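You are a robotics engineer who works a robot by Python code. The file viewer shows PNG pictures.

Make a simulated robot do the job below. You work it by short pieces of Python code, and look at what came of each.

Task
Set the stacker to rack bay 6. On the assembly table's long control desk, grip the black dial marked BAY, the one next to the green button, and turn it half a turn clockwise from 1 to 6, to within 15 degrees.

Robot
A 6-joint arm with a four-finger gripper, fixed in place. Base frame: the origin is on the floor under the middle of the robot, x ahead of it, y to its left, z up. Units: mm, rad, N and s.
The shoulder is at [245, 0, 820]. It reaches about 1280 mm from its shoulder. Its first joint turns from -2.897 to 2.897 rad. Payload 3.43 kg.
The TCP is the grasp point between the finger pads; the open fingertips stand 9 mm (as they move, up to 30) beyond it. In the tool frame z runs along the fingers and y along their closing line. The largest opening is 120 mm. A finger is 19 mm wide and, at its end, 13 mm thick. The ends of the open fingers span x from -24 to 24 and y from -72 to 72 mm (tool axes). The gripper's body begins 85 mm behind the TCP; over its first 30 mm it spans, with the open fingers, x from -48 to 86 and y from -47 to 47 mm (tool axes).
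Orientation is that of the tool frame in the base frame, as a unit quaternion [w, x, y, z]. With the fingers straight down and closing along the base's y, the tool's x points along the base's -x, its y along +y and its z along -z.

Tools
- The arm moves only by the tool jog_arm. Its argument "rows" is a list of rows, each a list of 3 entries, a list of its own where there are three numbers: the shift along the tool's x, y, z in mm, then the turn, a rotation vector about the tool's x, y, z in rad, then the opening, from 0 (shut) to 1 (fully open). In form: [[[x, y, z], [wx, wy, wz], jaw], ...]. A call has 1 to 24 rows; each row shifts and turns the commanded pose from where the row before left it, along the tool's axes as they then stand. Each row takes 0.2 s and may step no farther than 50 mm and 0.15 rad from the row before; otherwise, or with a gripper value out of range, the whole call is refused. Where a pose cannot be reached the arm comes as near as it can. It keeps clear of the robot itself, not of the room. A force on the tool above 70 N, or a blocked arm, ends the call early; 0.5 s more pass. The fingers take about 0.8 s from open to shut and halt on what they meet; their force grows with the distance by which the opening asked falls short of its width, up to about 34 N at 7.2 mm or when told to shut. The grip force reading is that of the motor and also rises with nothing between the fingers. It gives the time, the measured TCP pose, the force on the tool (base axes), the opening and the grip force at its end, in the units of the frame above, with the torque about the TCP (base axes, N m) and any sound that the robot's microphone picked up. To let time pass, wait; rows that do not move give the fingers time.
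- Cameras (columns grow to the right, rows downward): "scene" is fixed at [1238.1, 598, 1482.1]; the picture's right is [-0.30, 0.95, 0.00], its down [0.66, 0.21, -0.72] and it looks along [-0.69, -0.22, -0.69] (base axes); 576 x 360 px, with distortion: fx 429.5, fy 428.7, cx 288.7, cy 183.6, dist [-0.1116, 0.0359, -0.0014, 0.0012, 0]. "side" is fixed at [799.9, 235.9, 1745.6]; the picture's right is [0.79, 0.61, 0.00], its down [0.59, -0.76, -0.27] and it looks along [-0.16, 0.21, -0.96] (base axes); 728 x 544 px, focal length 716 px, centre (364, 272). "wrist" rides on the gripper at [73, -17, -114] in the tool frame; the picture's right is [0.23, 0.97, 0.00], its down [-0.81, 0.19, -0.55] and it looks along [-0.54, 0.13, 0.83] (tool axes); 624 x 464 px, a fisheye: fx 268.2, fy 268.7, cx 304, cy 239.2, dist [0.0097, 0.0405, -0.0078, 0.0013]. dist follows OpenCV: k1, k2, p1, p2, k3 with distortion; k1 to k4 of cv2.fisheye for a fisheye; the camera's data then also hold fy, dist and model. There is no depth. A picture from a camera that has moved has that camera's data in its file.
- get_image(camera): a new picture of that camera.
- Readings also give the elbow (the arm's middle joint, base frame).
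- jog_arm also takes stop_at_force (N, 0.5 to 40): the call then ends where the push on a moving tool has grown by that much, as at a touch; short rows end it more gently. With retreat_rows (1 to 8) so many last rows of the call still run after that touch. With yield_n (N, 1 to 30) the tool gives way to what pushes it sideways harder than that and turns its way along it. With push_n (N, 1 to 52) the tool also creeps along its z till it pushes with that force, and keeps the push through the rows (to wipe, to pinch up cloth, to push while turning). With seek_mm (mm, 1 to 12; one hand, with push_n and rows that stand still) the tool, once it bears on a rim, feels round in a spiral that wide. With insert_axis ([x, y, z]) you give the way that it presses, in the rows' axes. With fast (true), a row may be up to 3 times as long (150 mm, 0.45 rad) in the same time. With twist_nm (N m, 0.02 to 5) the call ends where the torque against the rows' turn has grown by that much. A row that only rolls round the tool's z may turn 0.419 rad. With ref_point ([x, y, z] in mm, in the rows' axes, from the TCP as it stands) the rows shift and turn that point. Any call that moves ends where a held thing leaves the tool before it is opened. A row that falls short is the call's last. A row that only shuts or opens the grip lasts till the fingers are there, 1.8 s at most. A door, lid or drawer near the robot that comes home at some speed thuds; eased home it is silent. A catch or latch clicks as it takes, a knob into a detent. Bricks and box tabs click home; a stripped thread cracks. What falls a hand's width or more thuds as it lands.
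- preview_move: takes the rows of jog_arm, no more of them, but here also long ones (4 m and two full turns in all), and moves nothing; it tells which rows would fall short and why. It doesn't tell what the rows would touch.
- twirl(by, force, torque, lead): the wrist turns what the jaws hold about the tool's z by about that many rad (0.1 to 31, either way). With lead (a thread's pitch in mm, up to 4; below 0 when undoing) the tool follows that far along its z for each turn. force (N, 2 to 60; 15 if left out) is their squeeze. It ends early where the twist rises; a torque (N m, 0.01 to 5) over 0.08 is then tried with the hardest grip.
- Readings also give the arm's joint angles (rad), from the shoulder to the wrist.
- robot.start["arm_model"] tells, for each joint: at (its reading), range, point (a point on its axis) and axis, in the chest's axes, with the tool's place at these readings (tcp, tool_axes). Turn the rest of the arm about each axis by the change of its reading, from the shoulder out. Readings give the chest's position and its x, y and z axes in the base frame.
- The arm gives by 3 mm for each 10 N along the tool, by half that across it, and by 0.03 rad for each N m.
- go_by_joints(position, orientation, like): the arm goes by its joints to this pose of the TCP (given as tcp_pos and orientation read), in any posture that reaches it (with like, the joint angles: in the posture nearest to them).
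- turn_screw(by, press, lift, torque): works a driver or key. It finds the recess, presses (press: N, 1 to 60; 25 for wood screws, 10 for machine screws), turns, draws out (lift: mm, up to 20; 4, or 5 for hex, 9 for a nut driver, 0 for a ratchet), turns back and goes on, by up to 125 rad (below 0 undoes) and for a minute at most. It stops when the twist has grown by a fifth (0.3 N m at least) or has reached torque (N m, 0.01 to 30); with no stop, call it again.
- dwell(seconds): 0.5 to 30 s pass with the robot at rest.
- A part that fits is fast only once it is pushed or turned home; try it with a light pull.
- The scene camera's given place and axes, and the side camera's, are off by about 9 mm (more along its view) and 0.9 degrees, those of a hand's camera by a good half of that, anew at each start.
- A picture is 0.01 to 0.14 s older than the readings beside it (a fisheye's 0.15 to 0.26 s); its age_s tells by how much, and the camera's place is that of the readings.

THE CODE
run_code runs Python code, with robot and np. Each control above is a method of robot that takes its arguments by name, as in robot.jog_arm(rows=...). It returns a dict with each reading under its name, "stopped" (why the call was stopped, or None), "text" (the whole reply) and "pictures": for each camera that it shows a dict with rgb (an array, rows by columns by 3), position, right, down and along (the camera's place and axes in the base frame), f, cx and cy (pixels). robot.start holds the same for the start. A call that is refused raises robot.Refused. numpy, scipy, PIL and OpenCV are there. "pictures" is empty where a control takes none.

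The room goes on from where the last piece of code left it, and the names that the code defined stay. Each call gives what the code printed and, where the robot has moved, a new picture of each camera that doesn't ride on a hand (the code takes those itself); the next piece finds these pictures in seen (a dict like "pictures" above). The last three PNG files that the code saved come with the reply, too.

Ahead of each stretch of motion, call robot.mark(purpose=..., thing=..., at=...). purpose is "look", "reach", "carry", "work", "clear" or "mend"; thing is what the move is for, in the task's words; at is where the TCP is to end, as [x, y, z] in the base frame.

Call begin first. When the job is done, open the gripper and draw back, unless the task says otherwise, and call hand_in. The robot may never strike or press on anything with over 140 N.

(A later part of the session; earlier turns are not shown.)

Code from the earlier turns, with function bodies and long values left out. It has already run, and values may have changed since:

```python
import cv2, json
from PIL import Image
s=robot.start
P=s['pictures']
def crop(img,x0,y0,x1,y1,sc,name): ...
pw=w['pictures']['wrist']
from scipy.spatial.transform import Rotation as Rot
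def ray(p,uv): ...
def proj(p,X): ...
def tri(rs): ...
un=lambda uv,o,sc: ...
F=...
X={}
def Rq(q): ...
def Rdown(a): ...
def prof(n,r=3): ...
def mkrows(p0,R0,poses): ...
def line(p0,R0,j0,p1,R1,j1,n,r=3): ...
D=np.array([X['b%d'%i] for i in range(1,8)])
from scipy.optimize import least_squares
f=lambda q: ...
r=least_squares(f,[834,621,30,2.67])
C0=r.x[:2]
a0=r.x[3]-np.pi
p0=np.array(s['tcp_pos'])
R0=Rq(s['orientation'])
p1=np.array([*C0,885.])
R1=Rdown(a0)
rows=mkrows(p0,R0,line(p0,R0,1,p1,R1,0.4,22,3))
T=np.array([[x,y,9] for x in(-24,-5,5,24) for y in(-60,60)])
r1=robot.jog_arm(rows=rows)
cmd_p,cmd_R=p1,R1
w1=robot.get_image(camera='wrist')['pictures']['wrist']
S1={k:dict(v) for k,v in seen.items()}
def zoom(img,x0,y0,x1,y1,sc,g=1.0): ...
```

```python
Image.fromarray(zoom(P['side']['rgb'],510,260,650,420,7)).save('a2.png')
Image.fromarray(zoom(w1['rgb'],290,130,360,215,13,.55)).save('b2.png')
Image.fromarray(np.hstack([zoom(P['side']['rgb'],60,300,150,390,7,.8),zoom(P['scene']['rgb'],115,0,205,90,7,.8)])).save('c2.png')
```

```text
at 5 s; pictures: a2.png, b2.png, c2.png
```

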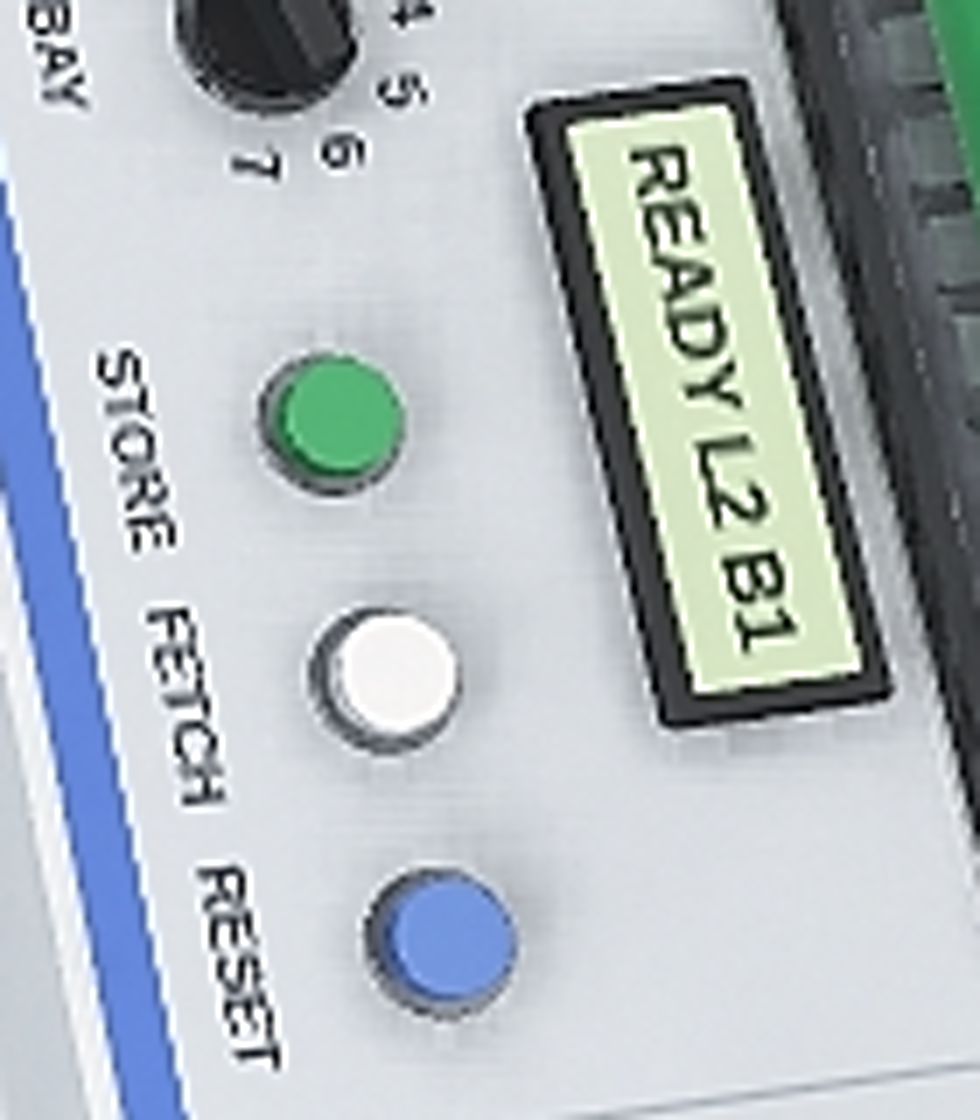

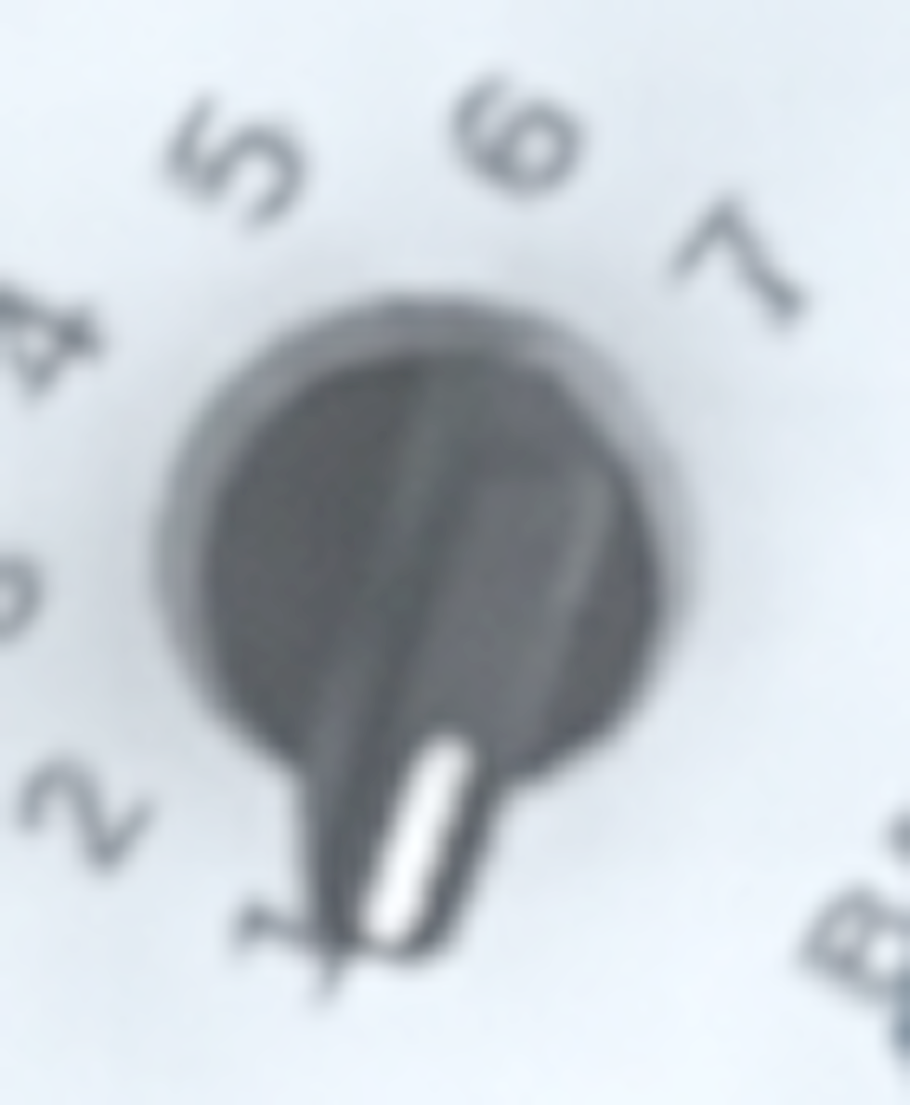

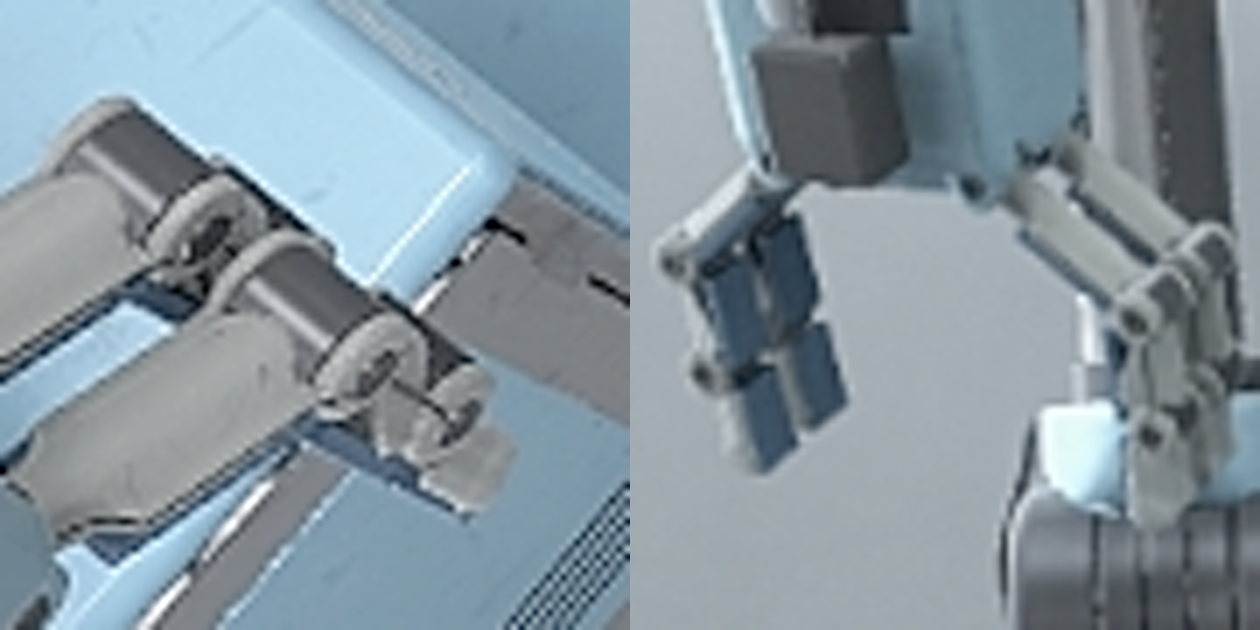

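```python
obs=[] # (view,name,uv)
def add(v,o,sc,d,dx=0):
    for k,uv in d.items(): obs.append((v,k,un((uv[0]-dx,uv[1]),o,sc)))
add('side',(490,170),7,{k:a for k,(a,b) in F.items()})
add('scene',(290,270),7,{k:b for k,(a,b) in F.items()})
add('w1',(220,90),5,dict(b2=(383,513),b4=(366,331),b5=(441,263),b6=(549,252),b7=(637,303),bptr=(511,523),LEVEL=(437,885)))
add('w1',(230,0),4,dict(green=(617,389),white=(762,181),STORE=(742,492),FETCH=(876,308),RESET=(1002,132),dfar=(73,376),dnear=(224,455)))
add('side',(510,260),7,dict(white=(396,671),FETCH=(187,706),RESET=(238,966),dfar=(727,104),dnear=(566,127),blue=(453,935)))
add('scene',(290,270),7,dict(white=(81,570),dnear=(562,585)))
add('w0',(290,190),4,dict(blue=(484,578),stop=(998,402),corner=(1119,162),y1=(1090,266)))
add('side',(440,40),5,dict(stop=(583,420),corner=(88,157),y1=(364,176),y2=(590,150),y3=(634,355)))
add('scene',(390,220),6,dict(stop=(460,392),corner=(459,74),y1=(585,252),y2=(738,402),y3=(583,492)))
# finger tips: key=(state,x,side)
add('w0',(170,150),8,{(0,24,-1):(378,110),(0,5,-1):(355,373),(0,-5,-1):(348,488),(0,-24,-1):(339,710)})
add('w0',(390,195),8,{(0,24,1):(890,133),(0,5,1):(788,343),(0,-5,1):(735,442),(0,-24,1):(641,627)},560)
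add('w1',(220,90),5,{(1,24,-1):(341,373),(1,24,1):(738,468),(1,5,1):(692,590),(1,-5,1):(670,662),(1,-24,1):(629,775)})
add('scene',(335,270),12,{(1,24,1):(232,408),(1,5,1):(318,330),(1,24,-1):(523,636)})
add('scene',(115,0),7,{(0,-24,-1):(762,474),(0,-5,-1):(797,440),(0,5,-1):(813,432),(0,24,-1):(849,398)},630)
add('side',(60,300),7,{(0,-24,1):(465,520)})
states=[s,r1];views={'side':P['side'],'scene':P['scene'],'w0':pw,'w1':w1}
def adj(v,q):
    p=dict(views[v])
    if v[0]=='w':
        R=Rq(states[int(v[1:])]['orientation']);t=R.apply(q[12:15]);w=Rot.from_rotvec(R.apply(q[15:18]))
    else:
        i=0 if v=='side' else 6;t=q[i:i+3];w=Rot.from_rotvec(q[i+3:i+6])
    p['position']=p['position']+t
    for k in('right','down','along'):p[k]=w.apply(p[k])
    return p
def solve():
    names=sorted({k for v,k,uv in obs if isinstance(k,str)})
    X0=np.array([tri([ray(views[v],uv) for v,k,uv in obs if k==n])[0] for n in names])
    flat=[n for n in names if n[0] in 'bly' and n[1:].isdigit() or n.isupper()]
    ns=len(states);o=22+2*ns
    def res(q,show=False):
        V={v:adj(v,q) for v in views};Xs=dict(zip(names,q[o:].reshape(-1,3)));out=[]
        for v,k,uv in obs:
            if isinstance(k,str):Y=Xs[k]
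            else:
                st=states[k[0]];x=np.sign(k[1])*(q[19] if abs(k[1])>10 else q[20])
                Y=np.array(st['tcp_pos'])+Rq(st['orientation']).apply([x,k[2]*(st['grip_width']/2+q[22+ns+k[0]]),q[22+k[0]]])
            e=proj(V[v],Y)[0]-uv;out+=list(e/0.4)
            if show and np.abs(e).max()>.7:print(v,k,e)
        out+=list(q[:18]/np.repeat([7,.012,7,.012,4,.007],3))
        out+=[(Xs[n][2]-q[18])/.4 for n in flat]+[(q[19]-24)/.7,(q[20]-5)/.7,q[21],(q[22]-9)/.7]+list(q[22+ns:o]/.7)
        return np.array(out)
    q0=np.r_[np.zeros(18),768,24,5,0,9,[27]*(ns-1),[0]*ns,X0.ravel()]
    r=least_squares(res,q0,loss='soft_l1',x_scale='jac');q=r.x;res(q,True)
    sd=np.sqrt(np.diag(np.linalg.inv(r.jac.T@r.jac)))
    print('cost',r.cost);print(q[:18].reshape(-1,3));print(q[18:o],sd[18:o])
    Xs=dict(zip(names,q[o:].reshape(-1,3)))
    D=np.array([Xs['b%d'%i] for i in range(1,8)])
    f=lambda q:(np.c_[q[0]+q[2]*np.cos(q[3]-np.radians(36)*np.arange(7)),q[1]+q[2]*np.sin(q[3]-np.radians(36)*np.arange(7))]-D[:,:2]).ravel()
    c=least_squares(f,[834,621,30,2.67]).x;print('circle',c,np.degrees(c[3]),'ptr',Xs['bptr'],sd[o:].reshape(-1,3)[names.index('bptr')],'green',Xs['green'])
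    return q,Xs,c
q,Xs,cc=solve()
def onz(p,uv,z):
    o,d=ray(p,uv);return o+d*(z-o[2])/d[2]
W=adj('w1',q);zt=Xs['bptr'][2]
for nm,uv,z in [('ptr in',(446,738),zt),('ptr out',(384,943),zt),('bar a',(470,470),zt),('bar b',(620,485),zt),('bar c',(448,950),zt),('bar d',(335,935),zt),('ring top',(430,293),q[18]+1),('ring l',(155,550),q[18]+1),('ring r',(697,565),q[18]+3),('skirt l',(203,580),q[18]+6),('skirt r',(663,600),q[18]+10)]:
    Y=onz(W,un(uv,(290,130),13),z);print(nm,Y,Rdown(cc[3]-np.pi).inv().apply(Y-[cc[0],cc[1],q[18]]))
```

```text
w0 y1 [ 0.173 -0.722]
w1 (1, 24, -1) [-1.266  0.525]
w1 (1, 5, 1) [-0.148  1.986]
scene (1, 24, 1) [0.198 0.954]
scene (1, 24, -1) [0.849 1.011]
cost 40.45566182629442
[[-2.938  5.912 -6.896]
 [-0.004 -0.005 -0.004]
 [-2.95  -4.663 -2.633]
 [-0.002  0.011 -0.012]
 [ 0.194 -8.176 -3.117]
 [ 0.007 -0.002  0.008]]
[785.055  23.625   4.696  -0.      9.001  35.107   0.551   1.678] [1.397 0.23  0.155 1.    0.692 0.833 0.484 0.27 ]
circle [834.527 615.587  28.699   2.672] 153.12066430772734 ptr [827.368 618.172 815.811] [0.745 0.327 1.679] green [887.908 554.67  795.966]
ptr in [833.441 615.158 815.811] [ -0.775   0.874 -30.756]
ptr out [821.331 621.606 815.811] [-14.492   0.598 -30.756]
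bar a [849.18  610.297 815.811] [ 15.462  -1.906 -30.756]
bar b [846.378 602.2   815.811] [ 16.623   6.583 -30.756]
bar c [819.962 617.968 815.811] [-14.068   4.461 -30.756]
bar d [822.551 624.341 815.811] [-14.64   -2.394 -30.756]
ring top [851.609 610.289 786.055] [17.632 -2.998 -1.   ]
ring l [838.781 631.702 786.055] [ -3.492 -16.297  -1.   ]
ring r [830.163 597.223 788.055] [ 4.409 18.353 -3.   ]
skirt l [837.704 628.714 791.055] [ -3.101 -13.145  -6.   ]
skirt r [830.953 600.204 795.055] [  3.767  15.337 -10.   ]
at 5 s; pictures: none, as the robot has not moved
```

```python
p2=np.array([834.3,615.3,860.]);R2=Rdown(cc[3]-np.pi)
robot.mark(purpose='reach',thing='black dial marked BAY',at=[834.5,615.6,830.])
r2=robot.jog_arm(rows=mkrows(cmd_p,cmd_R,line(cmd_p,cmd_R,.4,p2,R2,.24,3,1)));print(r2['text'])
cmd_p,cmd_R=p2,R2
w2=robot.get_image(camera='wrist')['pictures']['wrist']
Image.fromarray(zoom(w2['rgb'],250,110,410,270,7,.7)).save('a.png')
Image.fromarray(zoom(w2['rgb'],210,0,510,160,4)).save('c.png')
```

```text
time: 6.4
tcp_pos: [836.3, 613.2, 861.8]
orientation: [0.0, 0.972, -0.234, -0.002]
contact_force: [0.3, -0.7, -0.6]
wrist_torque: [-0.03, 0.02, 0.0]
grip_width: 28.9
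grip_force: 0.1
joint angles: [-0.817, 0.674, 0.0, 1.784, -0.007, 1.564, -1.85]
elbow: [457.0, 228.1, 1209.2]
joints allow a turn about the tool's z of: [4.887, -1.047]
chest position: [254.9, 0.1, 816.6]
chest axes: [[0.9999, 0.0003, -0.0134], [-0.0003, 1.0, -0.0001], [0.0134, 0.0001, 0.9999]]
at 6 s; pictures: scene, side, a.png, c.png
```

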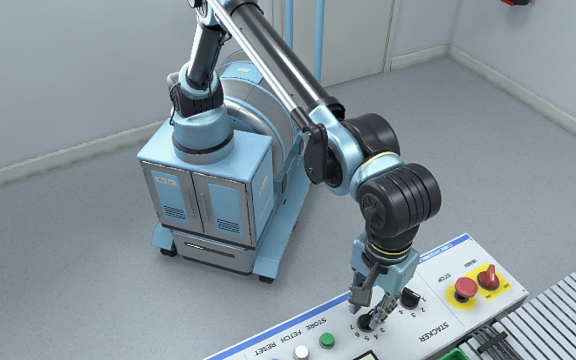

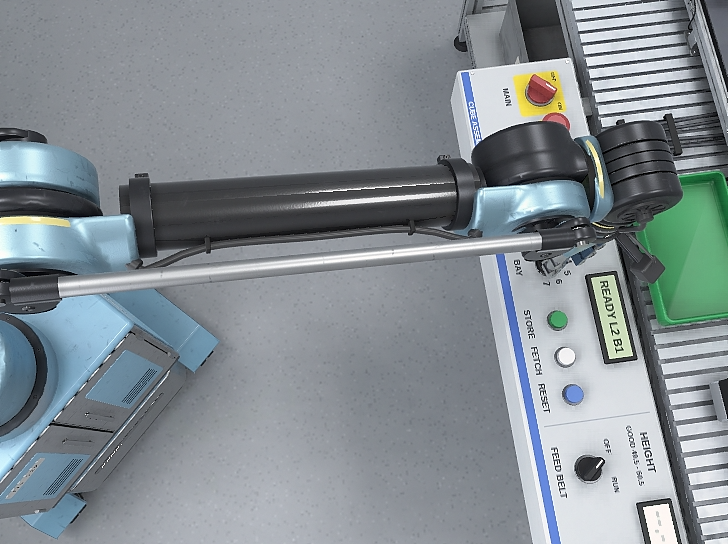

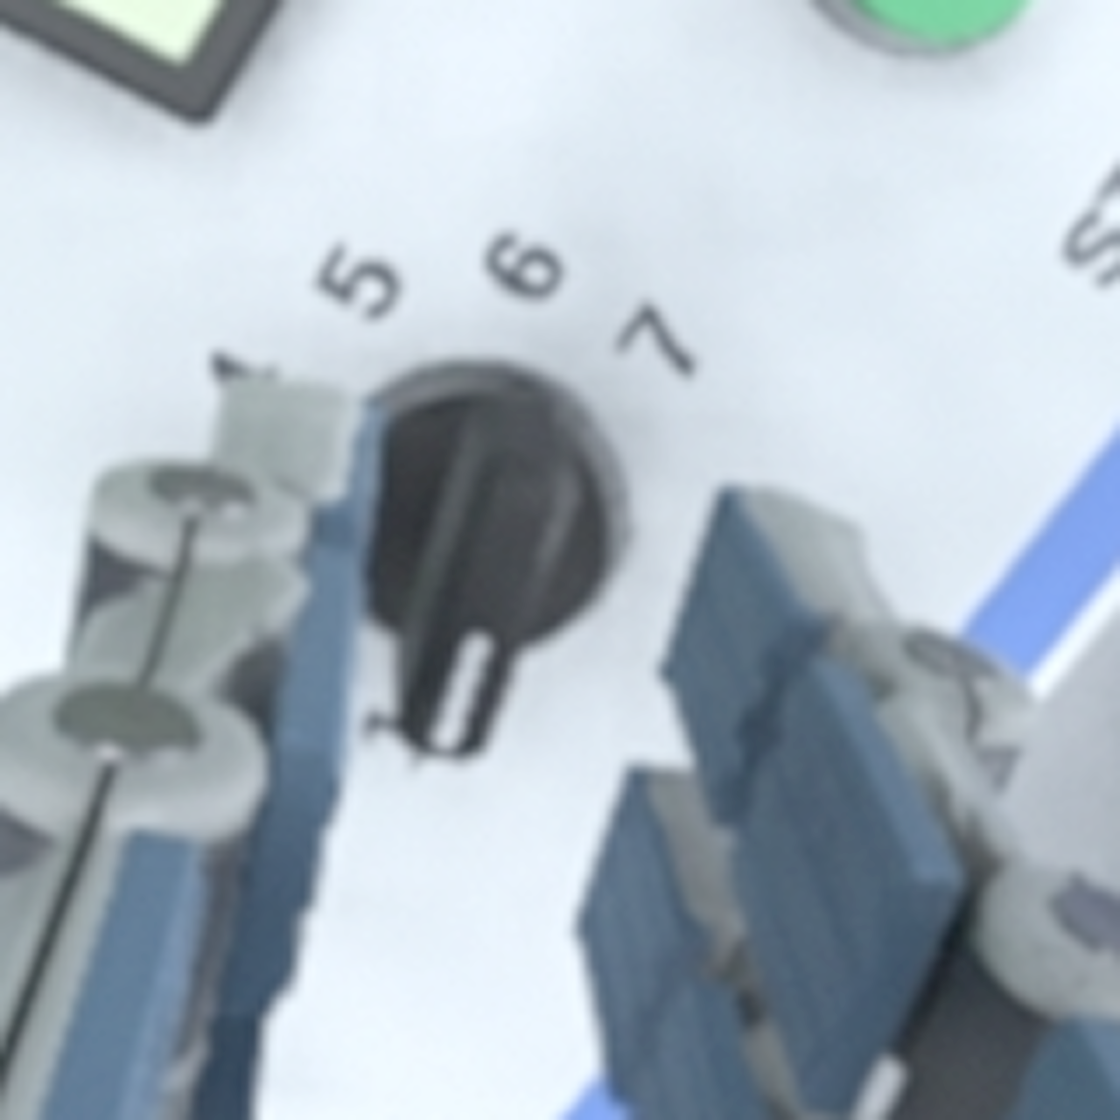

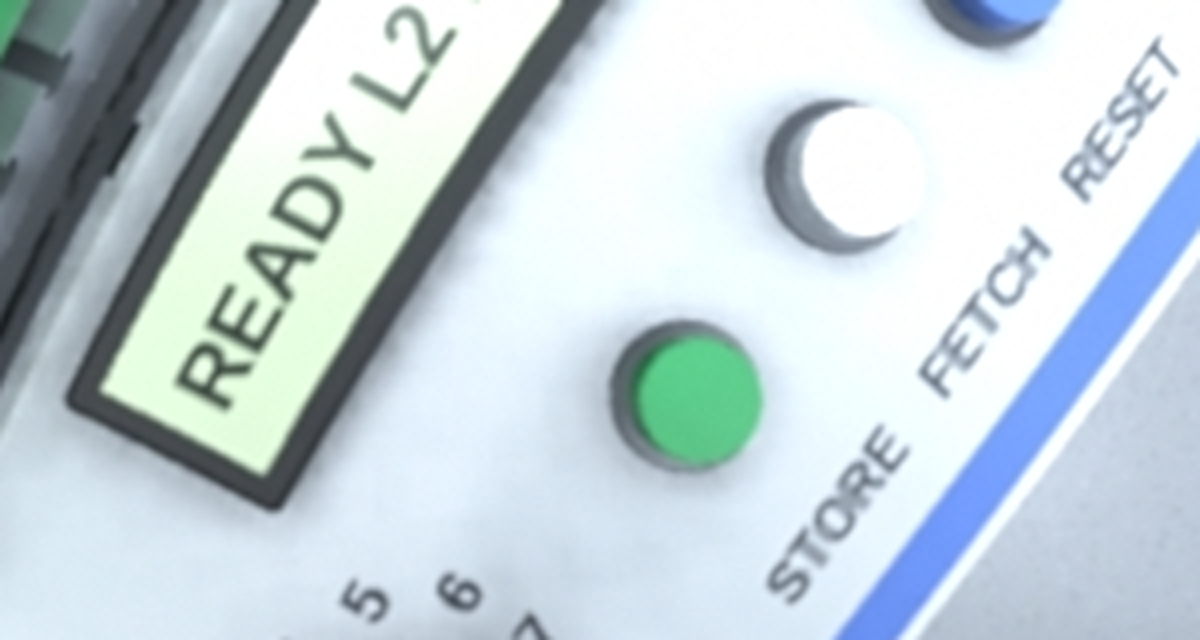

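```python
wn=robot.get_image(camera='wrist');print(wn['text']);wn=wn['pictures']['wrist']
print(w2['position'],wn['position'],w1['position']-r1['tcp_pos'],w2['position']-r2['tcp_pos'])
print(cv2.phaseCorrelate(w2['rgb'][0:160,210:510,0].astype(np.float32),wn['rgb'][0:160,210:510,0].astype(np.float32)))
states.append(r2);views['w2']=w2
add('w2',(250,110),7,{'b5':(360,282),'b6':(525,266),'b7':(660,342),'bptr':(463,690),(2,24,-1):(388,408),(2,24,1):(724,487),(2,5,1):(662,670),(2,-5,1):(628,768),(2,-24,1):(577,932)})
add('w2',(210,0),4,dict(green=(701,400),white=(864,172),STORE=(837,514),FETCH=(985,313),RESET=(1122,121),dfar=(99,391),dnear=(267,476)))
q,Xs,cc=solve()
# bar/skirt heights from the LEVEL knob (same make), seen side-on by the scene camera
Sc=adj('scene',q);Sd=adj('side',q)
def draw(img,p,org,sc,ctr,ang,zs):
    im=img.copy()
    for (rad,z,col) in zs:
        t=np.linspace(0,2*np.pi,60);pts=proj(p,np.c_[ctr[0]+rad*np.cos(t),ctr[1]+rad*np.sin(t),np.full(60,q[18]+z)])
        cv2.polylines(im,[(((pts-org)+.5)*sc-.5).astype(np.int32)],False,col,1)
    return im
Ld=np.array([Xs['l%d'%i] for i in range(1,5)])
f=lambda a:(np.c_[a[0]+cc[2]*np.cos(a[2]-a[3]*np.arange(4)),a[1]+cc[2]*np.sin(a[2]-a[3]*np.arange(4))]-Ld[:,:2]).ravel()
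cl=least_squares(f,[765,685,2,.785]).x;print(cl)
zs=[(17.5,0,(255,0,0)),(15,10,(0,255,0)),(15,31,(255,255,0))]
Image.fromarray(np.hstack([draw(zoom(P['scene']['rgb'],392,280,432,320,16,.5),Sc,(392,280),16,cl,0,zs),draw(zoom(P['side']['rgb'],528,242,568,282,16,.5),Sd,(528,242),16,cc,0,zs)])).save('a.png')
Image.fromarray(np.hstack([zoom(seen['scene']['rgb'],345,285,405,345,11,.6),zoom(seen['side']['rgb'],525,230,585,290,11,.6)])).save('b.png')
```

```text
taken
[908.5 596.6 977. ] [908.5 596.6 977. ] [ 73.6 -18.3 115.7] [ 72.2 -16.6 115.2]
((-0.01736823493146744, 0.0009051036918066302), 0.9934841384887695)
w1 bptr [ 0.001 -0.844]
w1 FETCH [-0.933  0.052]
w1 RESET [-1.348  0.484]
w1 dnear [ 0.575 -0.765]
w0 stop [0.813 0.675]
side stop [-0.731  0.393]
w1 (1, 24, -1) [-2.049  0.457]
w1 (1, 5, 1) [-0.056  1.596]
scene (1, 24, -1) [1.328 0.589]
w2 bptr [-0.09   1.126]
w2 (2, 24, -1) [1.745 0.082]
cost 71.31019043764411
[[-0.56   6.309 -6.768]
 [-0.005 -0.001 -0.005]
 [-3.743 -4.772 -0.947]
 [-0.004  0.008 -0.013]
 [-1.145 -7.419 -3.094]
 [ 0.01   0.006  0.01 ]]
[782.31   23.41    4.837  -0.      9.031  35.798  31.41    0.19    1.877
  -0.308] [1.354 0.208 0.15  1.    0.692 0.854 0.823 0.439 0.251 0.211]
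circle [834.545 615.211  28.856   2.672] 153.1031905664865 ptr [827.366 617.832 813.194] [0.739 0.259 1.704] green [888.11  553.933 793.489]
[767.327 682.707   1.999   0.808]
at 6 s; pictures: a.png, b.png
```

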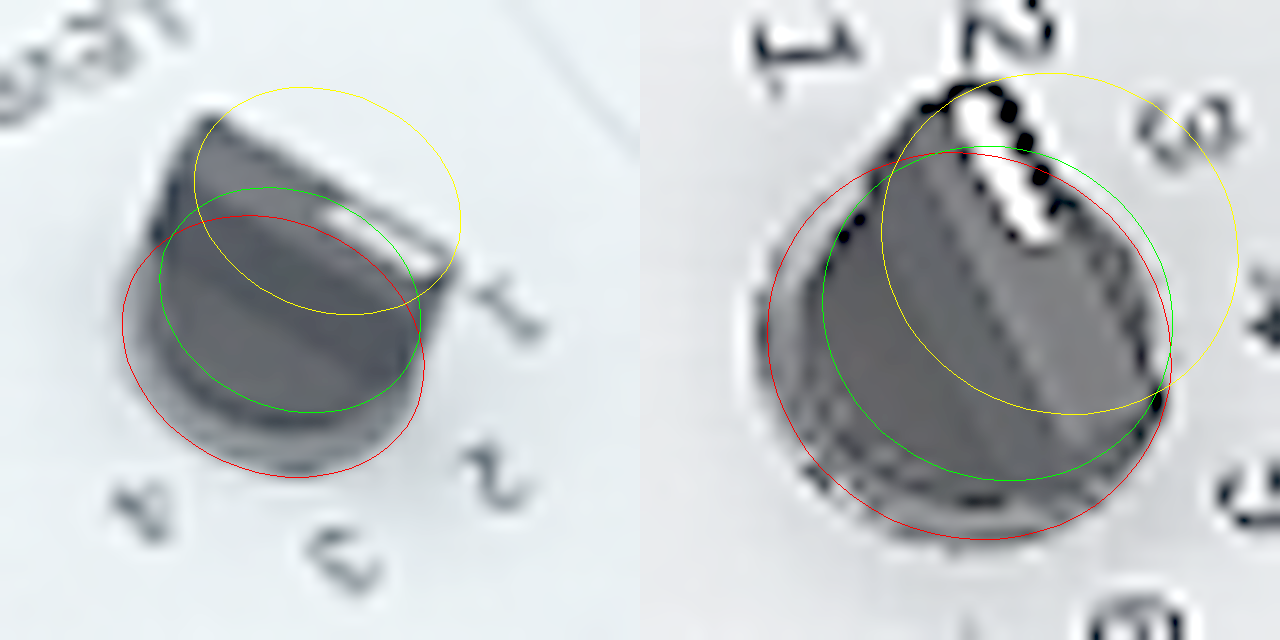

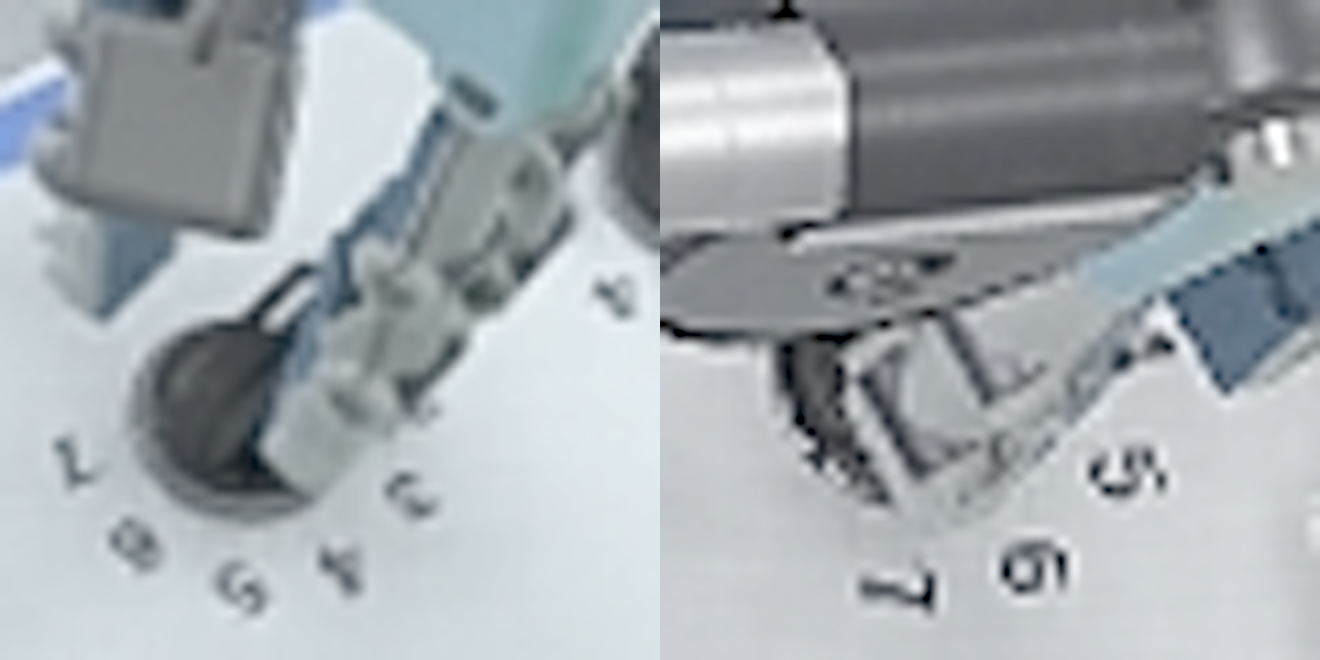

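```python
def camR(p): return Rot.from_matrix(np.array([p['right'],p['down'],p['along']]).T)
Rhc=R0.inv()*camR(pw);thc=R0.inv().apply(pw['position']-p0);print(thc)
def st_from(p,gw):
    R=camR(p)*Rhc.inv();x,y,z,w_=R.as_quat()
    return dict(tcp_pos=p['position']-R.apply(thc),orientation=[w_,x,y,z],grip_width=gw)
states[1]=st_from(w1,47.6);states[2]=st_from(w2,28.9);print(states[1:]) 
add('side',(525,230),11,{(2,24,-1):(1228,393)},660)
add('scene',(345,285),11,{(2,24,1):(103,322),(2,5,1):(180,252),(2,24,-1):(252,447)})
q,Xs,cc=solve()
for v,uvs,org,sc in(('w1',[(446,738),(384,943)],(290,130),13),('w2',[(481,630),(445,750)],(250,110),7)):
    for uv in uvs:
        Y=onz(adj(v,q),un(uv,org,sc),Xs['bptr'][2]);print(v,Rdown(cc[3]-np.pi).inv().apply(Y-[cc[0],cc[1],q[18]]))
```

```text
[  71.333  -16.525 -116.133]
[{'tcp_pos': array([837.029, 619.94 , 885.44 ]), 'orientation': [np.float64(-0.0006280956486898749), np.float64(-0.9724823346720332), np.float64(0.23297571156935012), np.float64(-0.0001790682634991714)], 'grip_width': 47.6}, {'tcp_pos': array([837.26 , 614.162, 860.961]), 'orientation': [np.float64(-0.0007067158079943348), np.float64(-0.9723280980119138), np.float64(0.2336175259497313), np.float64(0.0006495678776525238)], 'grip_width': 28.9}]
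w1 FETCH [-0.911 -0.004]
w1 RESET [-1.31  0.39]
w1 dnear [ 0.514 -0.806]
w0 stop [0.7   0.751]
side stop [-0.809  0.371]
w1 (1, 24, 1) [ 0.226 -0.908]
w1 (1, 5, 1) [0.176 1.188]
w2 b5 [-0.258  0.802]
w2 b7 [0.114 0.72 ]
w2 bptr [-0.103  1.462]
w2 (2, 24, -1) [-0.906 -0.081]
w2 green [0.282 0.751]
w2 dnear [-0.703  0.196]
cost 64.90740094500833
[[ 0.522  8.493 -4.744]
 [-0.007 -0.001 -0.005]
 [-5.069 -4.674  1.18 ]
 [-0.003  0.005 -0.012]
 [-0.4   -7.79  -3.904]
 [ 0.009  0.004  0.01 ]]
[783.581  23.335   4.843  -0.      9.071  29.809  29.158   0.663   0.586
   0.27 ] [1.145 0.178 0.145 1.    0.697 0.833 0.807 0.369 0.184 0.199]
circle [835.032 615.321  28.852   2.672] 153.11997394199508 ptr [827.906 617.927 814.638] [0.64  0.246 1.504] green [888.617 554.145 794.818]
w1 [ -1.326   0.947 -31.057]
w1 [-15.107   0.631 -31.057]
w2 [  0.347   0.862 -31.057]
w2 [-13.365   0.532 -31.057]
at 6 s; pictures: none, as the robot has not moved
```

```python
robot.mark(purpose='reach',thing='black dial marked BAY',at=[834.,615.,830.])
d=np.array([-1.7,0.4,31.])
r3=robot.jog_arm(rows=[[(d*t).tolist(),[0,0,0],.24] for t in(.3,.3,.25,.15)],stop_at_force=6);print(r3['text'])
w3=robot.get_image(camera='wrist')['pictures']['wrist'];print(st_from(w3,0)['tcp_pos'])
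Image.fromarray(zoom(w3['rgb'],250,130,410,290,6,.7)).save('a.png')
if r3['stopped'] is None and np.linalg.norm(r3['contact_force'])<4:
    r4=robot.jog_arm(rows=[[[0,0,0],[0,0,0],0]]);print(r4['text'])
    w4=robot.get_image(camera='wrist')['pictures']['wrist'];print(st_from(w4,0)['tcp_pos'])
    Image.fromarray(zoom(w4['rgb'],250,130,410,290,6,.7)).save('b.png')
```

```text
time: 8.1
tcp_pos: [833.6, 616.7, 832.2]
orientation: [0.0, 0.972, -0.234, -0.002]
contact_force: [-0.3, 0.5, 0.1]
wrist_torque: [0.01, 0.01, 0.02]
grip_width: 28.9
grip_force: 0.0
joint angles: [-0.82, 0.689, 0.0, 1.841, -0.009, 1.564, -1.848]
elbow: [461.6, 232.2, 1204.3]
joints allow a turn about the tool's z of: [4.712, -1.047]
chest position: [254.9, 0.1, 816.6]
chest axes: [[0.9999, 0.0003, -0.0134], [-0.0003, 1.0, -0.0001], [0.0134, 0.0001, 0.9999]]
[835.416 615.958 830.503]
time: 8.9
tcp_pos: [834.4, 614.9, 831.8]
orientation: [0.0, 0.969, -0.248, 0.002]
contact_force: [-3.1, -2.4, -0.6]
mean force: [-1.12, -1.16, 0.19]
wrist_torque: [-0.08, 0.07, -0.96]
grip_width: 10.8
grip_force: 33.6
joint angles: [-0.82, 0.688, 0.0, 1.845, -0.012, 1.562, -1.82]
elbow: [460.2, 228.4, 1206.4]
joints allow a turn about the tool's z of: [4.712, -1.047]
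chest position: [254.8, -0.0, 816.7]
chest axes: [[0.9999, 0.0002, -0.0133], [-0.0002, 1.0, 0.0], [0.0133, 0.0, 0.9999]]
[833.735 614.333 829.678]
at 9 s; pictures: scene, side, a.png, b.png
```

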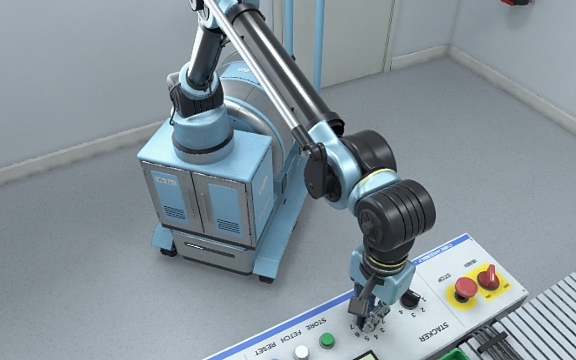

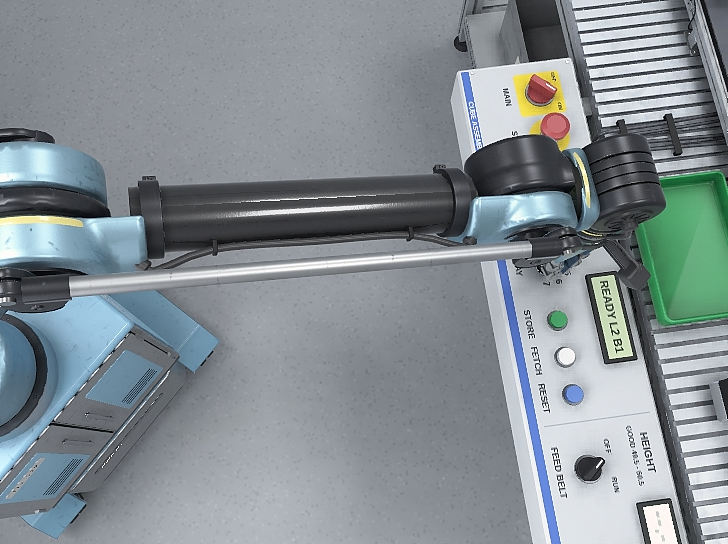

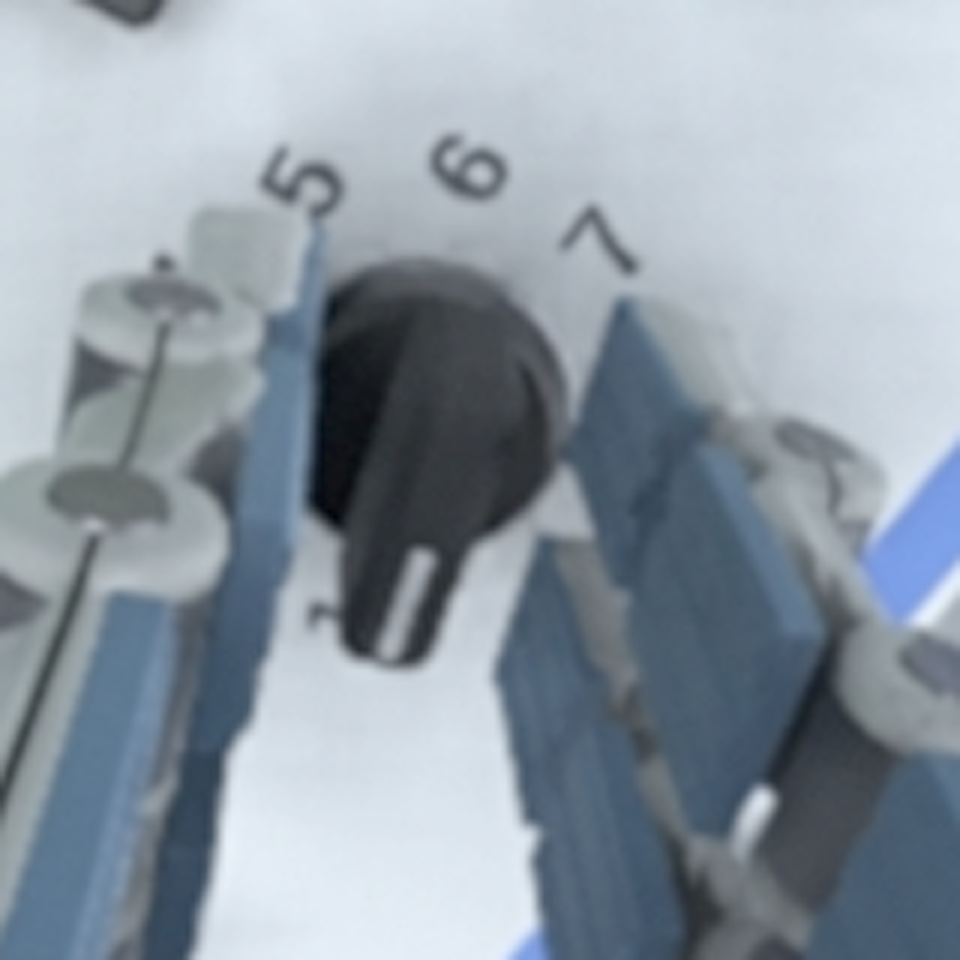

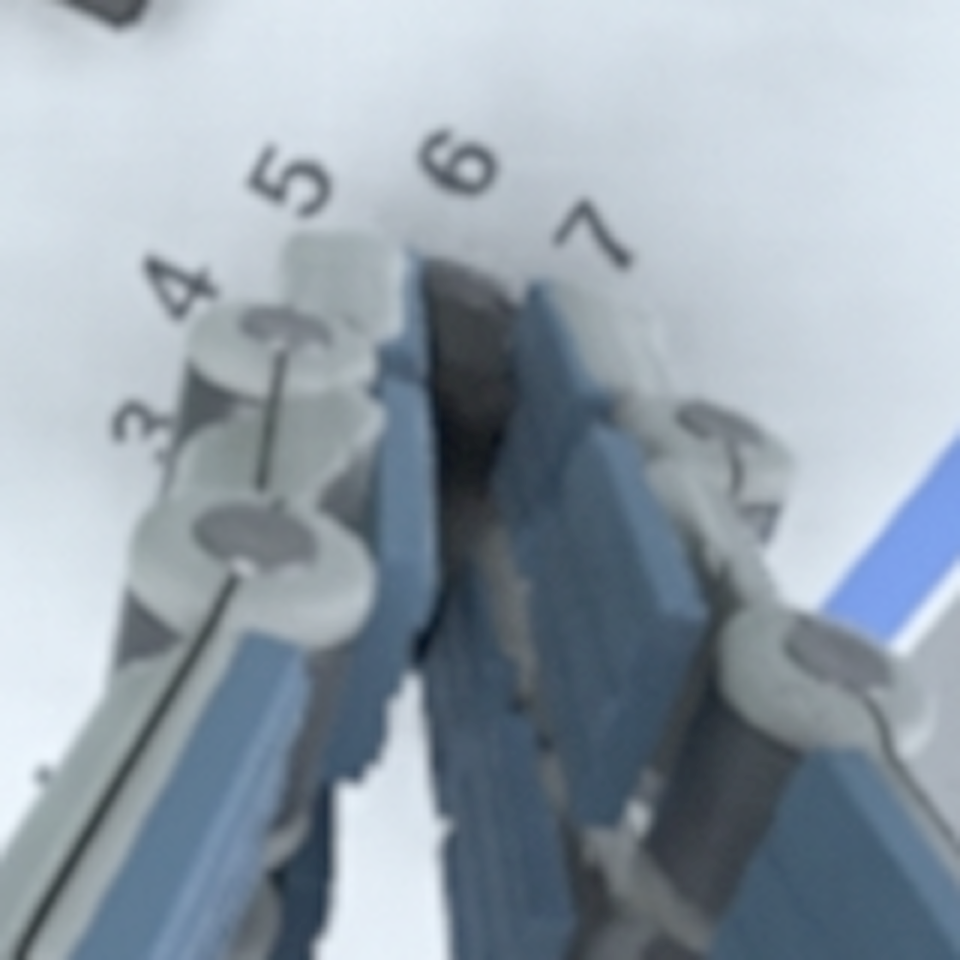

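```python
robot.mark(purpose='work',thing='black dial marked BAY',at=[834.4,615.,831.])
tt=np.diff(np.r_[0,prof(18,2)])*(np.pi+0.028)
r5=robot.jog_arm(rows=[[[0,0,0],[0,0,float(t)],0] for t in tt],twist_nm=2.0);print(r5['text'])
print('turned',np.degrees((Rq(r4['orientation']).inv()*Rq(r5['orientation'])).as_rotvec()))
w5=robot.get_image(camera='wrist')['pictures']['wrist'];print(st_from(w5,0)['tcp_pos'])
Image.fromarray(zoom(w5['rgb'],0,0,624,464,2,.8)).save('a.png')
sd=robot.get_image(camera='side')['pictures']['side']
Image.fromarray(zoom(sd['rgb'],500,220,660,400,5)).save('b.png')
```

```text
time: 12.8
tcp_pos: [834.8, 614.6, 831.7]
orientation: [-0.001, 0.243, 0.97, 0.001]
contact_force: [-2.8, -3.1, 1.3]
wrist_torque: [0.04, -0.03, 0.05]
grip_width: 10.0
grip_force: 33.6
joint angles: [-0.819, 0.688, 0.0, 1.845, -0.007, 1.56, 1.311]
elbow: [462.0, 229.2, 1204.5]
joints allow a turn about the tool's z of: [1.571, -4.189]
chest position: [254.8, -0.0, 816.7]
chest axes: [[0.9999, 0.0001, -0.0133], [-0.0001, 1.0, 0.0], [0.0133, 0.0, 0.9999]]
heard: click, click, click, click
turned [ -0.566  -0.042 179.416]
[832.772 614.506 830.346]
at 13 s; pictures: scene, side, a.png, b.png
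```

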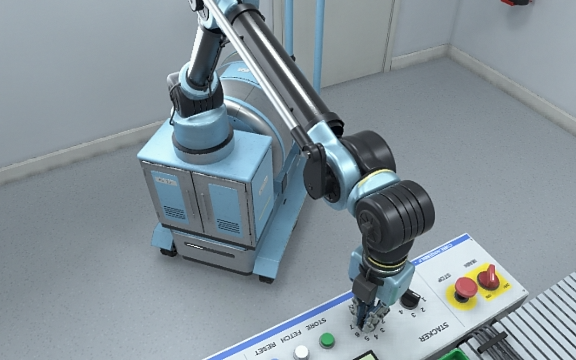

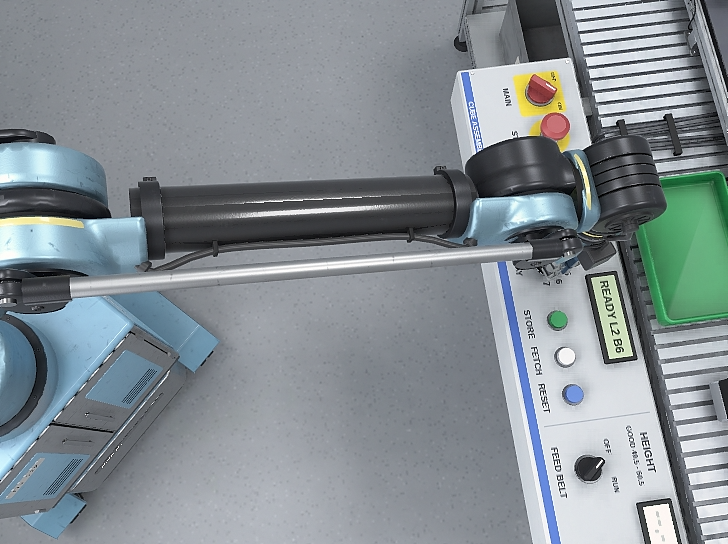

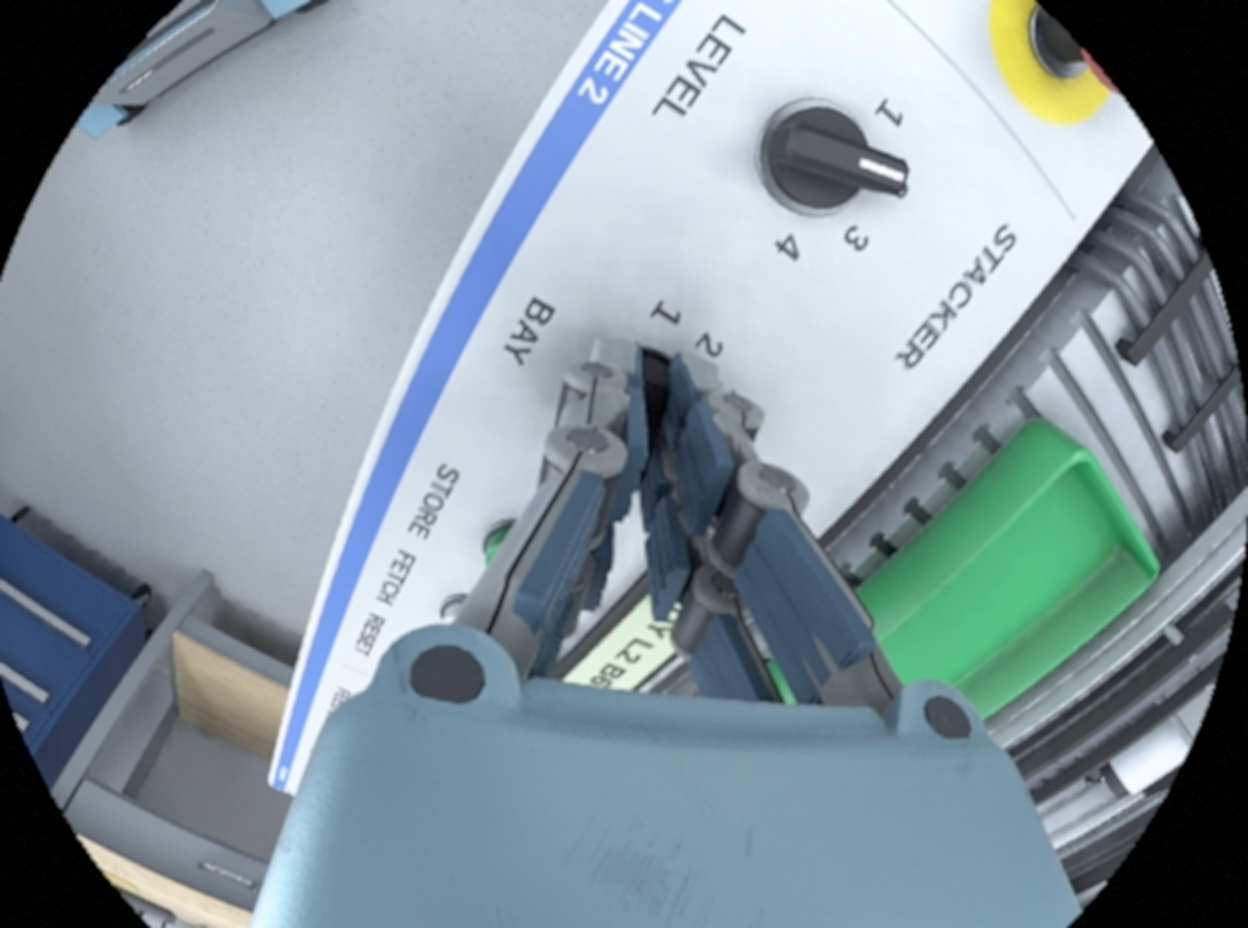

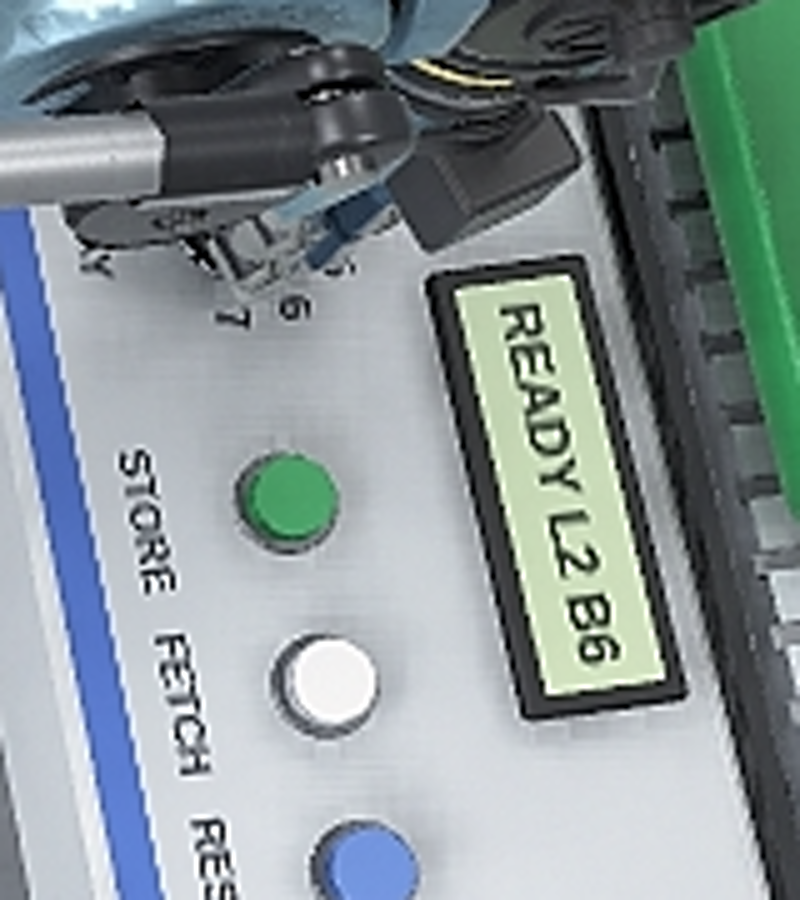

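```python
robot.mark(purpose='clear',thing='black dial marked BAY',at=[834.5,615.,971.])
rows=[[[0,0,0],[0,0,0],.3]]+[[[0,0,-dz],[0,0,0],j] for dz,j in zip((12,25,35,35,22,11),(.35,.45,.6,.8,1,1))]
r6=robot.jog_arm(rows=rows);print(r6['text'])
w6=robot.get_image(camera='wrist')['pictures']['wrist']
Image.fromarray(zoom(w6['rgb'],230,90,410,290,5)).save('a.png')
sd=robot.get_image(camera='side')['pictures']['side']
Image.fromarray(zoom(sd['rgb'],500,220,660,400,5)).save('b.png')
states.append(st_from(w6,120));views['w3']=w6;W=adj('w3',q)
g=np.arange(-16,16.01,.25);GX,GY=np.meshgrid(g,g)
def ptr(W):
    uv=proj(W,np.c_[GX.ravel()+cc[0],GY.ravel()+cc[1],np.full(GX.size,Xs['bptr'][2])]).astype(np.float32)
    im=cv2.remap(W['rgb'],uv[:,0].reshape(GX.shape),uv[:,1].reshape(GX.shape),cv2.INTER_CUBIC).mean(2)
    n,lab=cv2.connectedComponents((im>170).astype(np.uint8))
    for i in range(1,n):
        pts=np.c_[GX[lab==i],GY[lab==i]]
        if 80<len(pts)<900:
            m=pts.mean(0);v=np.linalg.svd(pts-m)[2][0];v*=np.sign(v@m);print(len(pts),m,np.degrees(np.arctan2(v[1],v[0])))
print('before');ptr(adj('w1',q));print('after');ptr(W)
```

```text
time: 15.7
tcp_pos: [833.5, 615.2, 972.5]
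orientation: [-0.002, 0.246, 0.969, 0.0]
contact_force: [0.2, 0.7, 0.1]
wrist_torque: [-0.04, -0.01, -0.04]
grip_width: 120.0
grip_force: 0.1
joint angles: [-0.82, 0.642, 0.0, 1.553, -0.005, 1.564, 1.318]
elbow: [448.4, 220.0, 1218.8]
joints allow a turn about the tool's z of: [1.571, -4.189]
chest position: [254.8, 0.1, 816.6]
chest axes: [[0.9999, 0.0001, -0.0134], [-0.0001, 1.0, -0.0001], [0.0134, 0.0001, 0.9999]]
before
453 [-7.99   3.179] 149.9061959252927
after
697 [  6.587 -14.748] 0.3314935610452516
510 [ 4.772 -6.13 ] -25.28592171766762
at 16 s; pictures: scene, side, a.png, b.png
```

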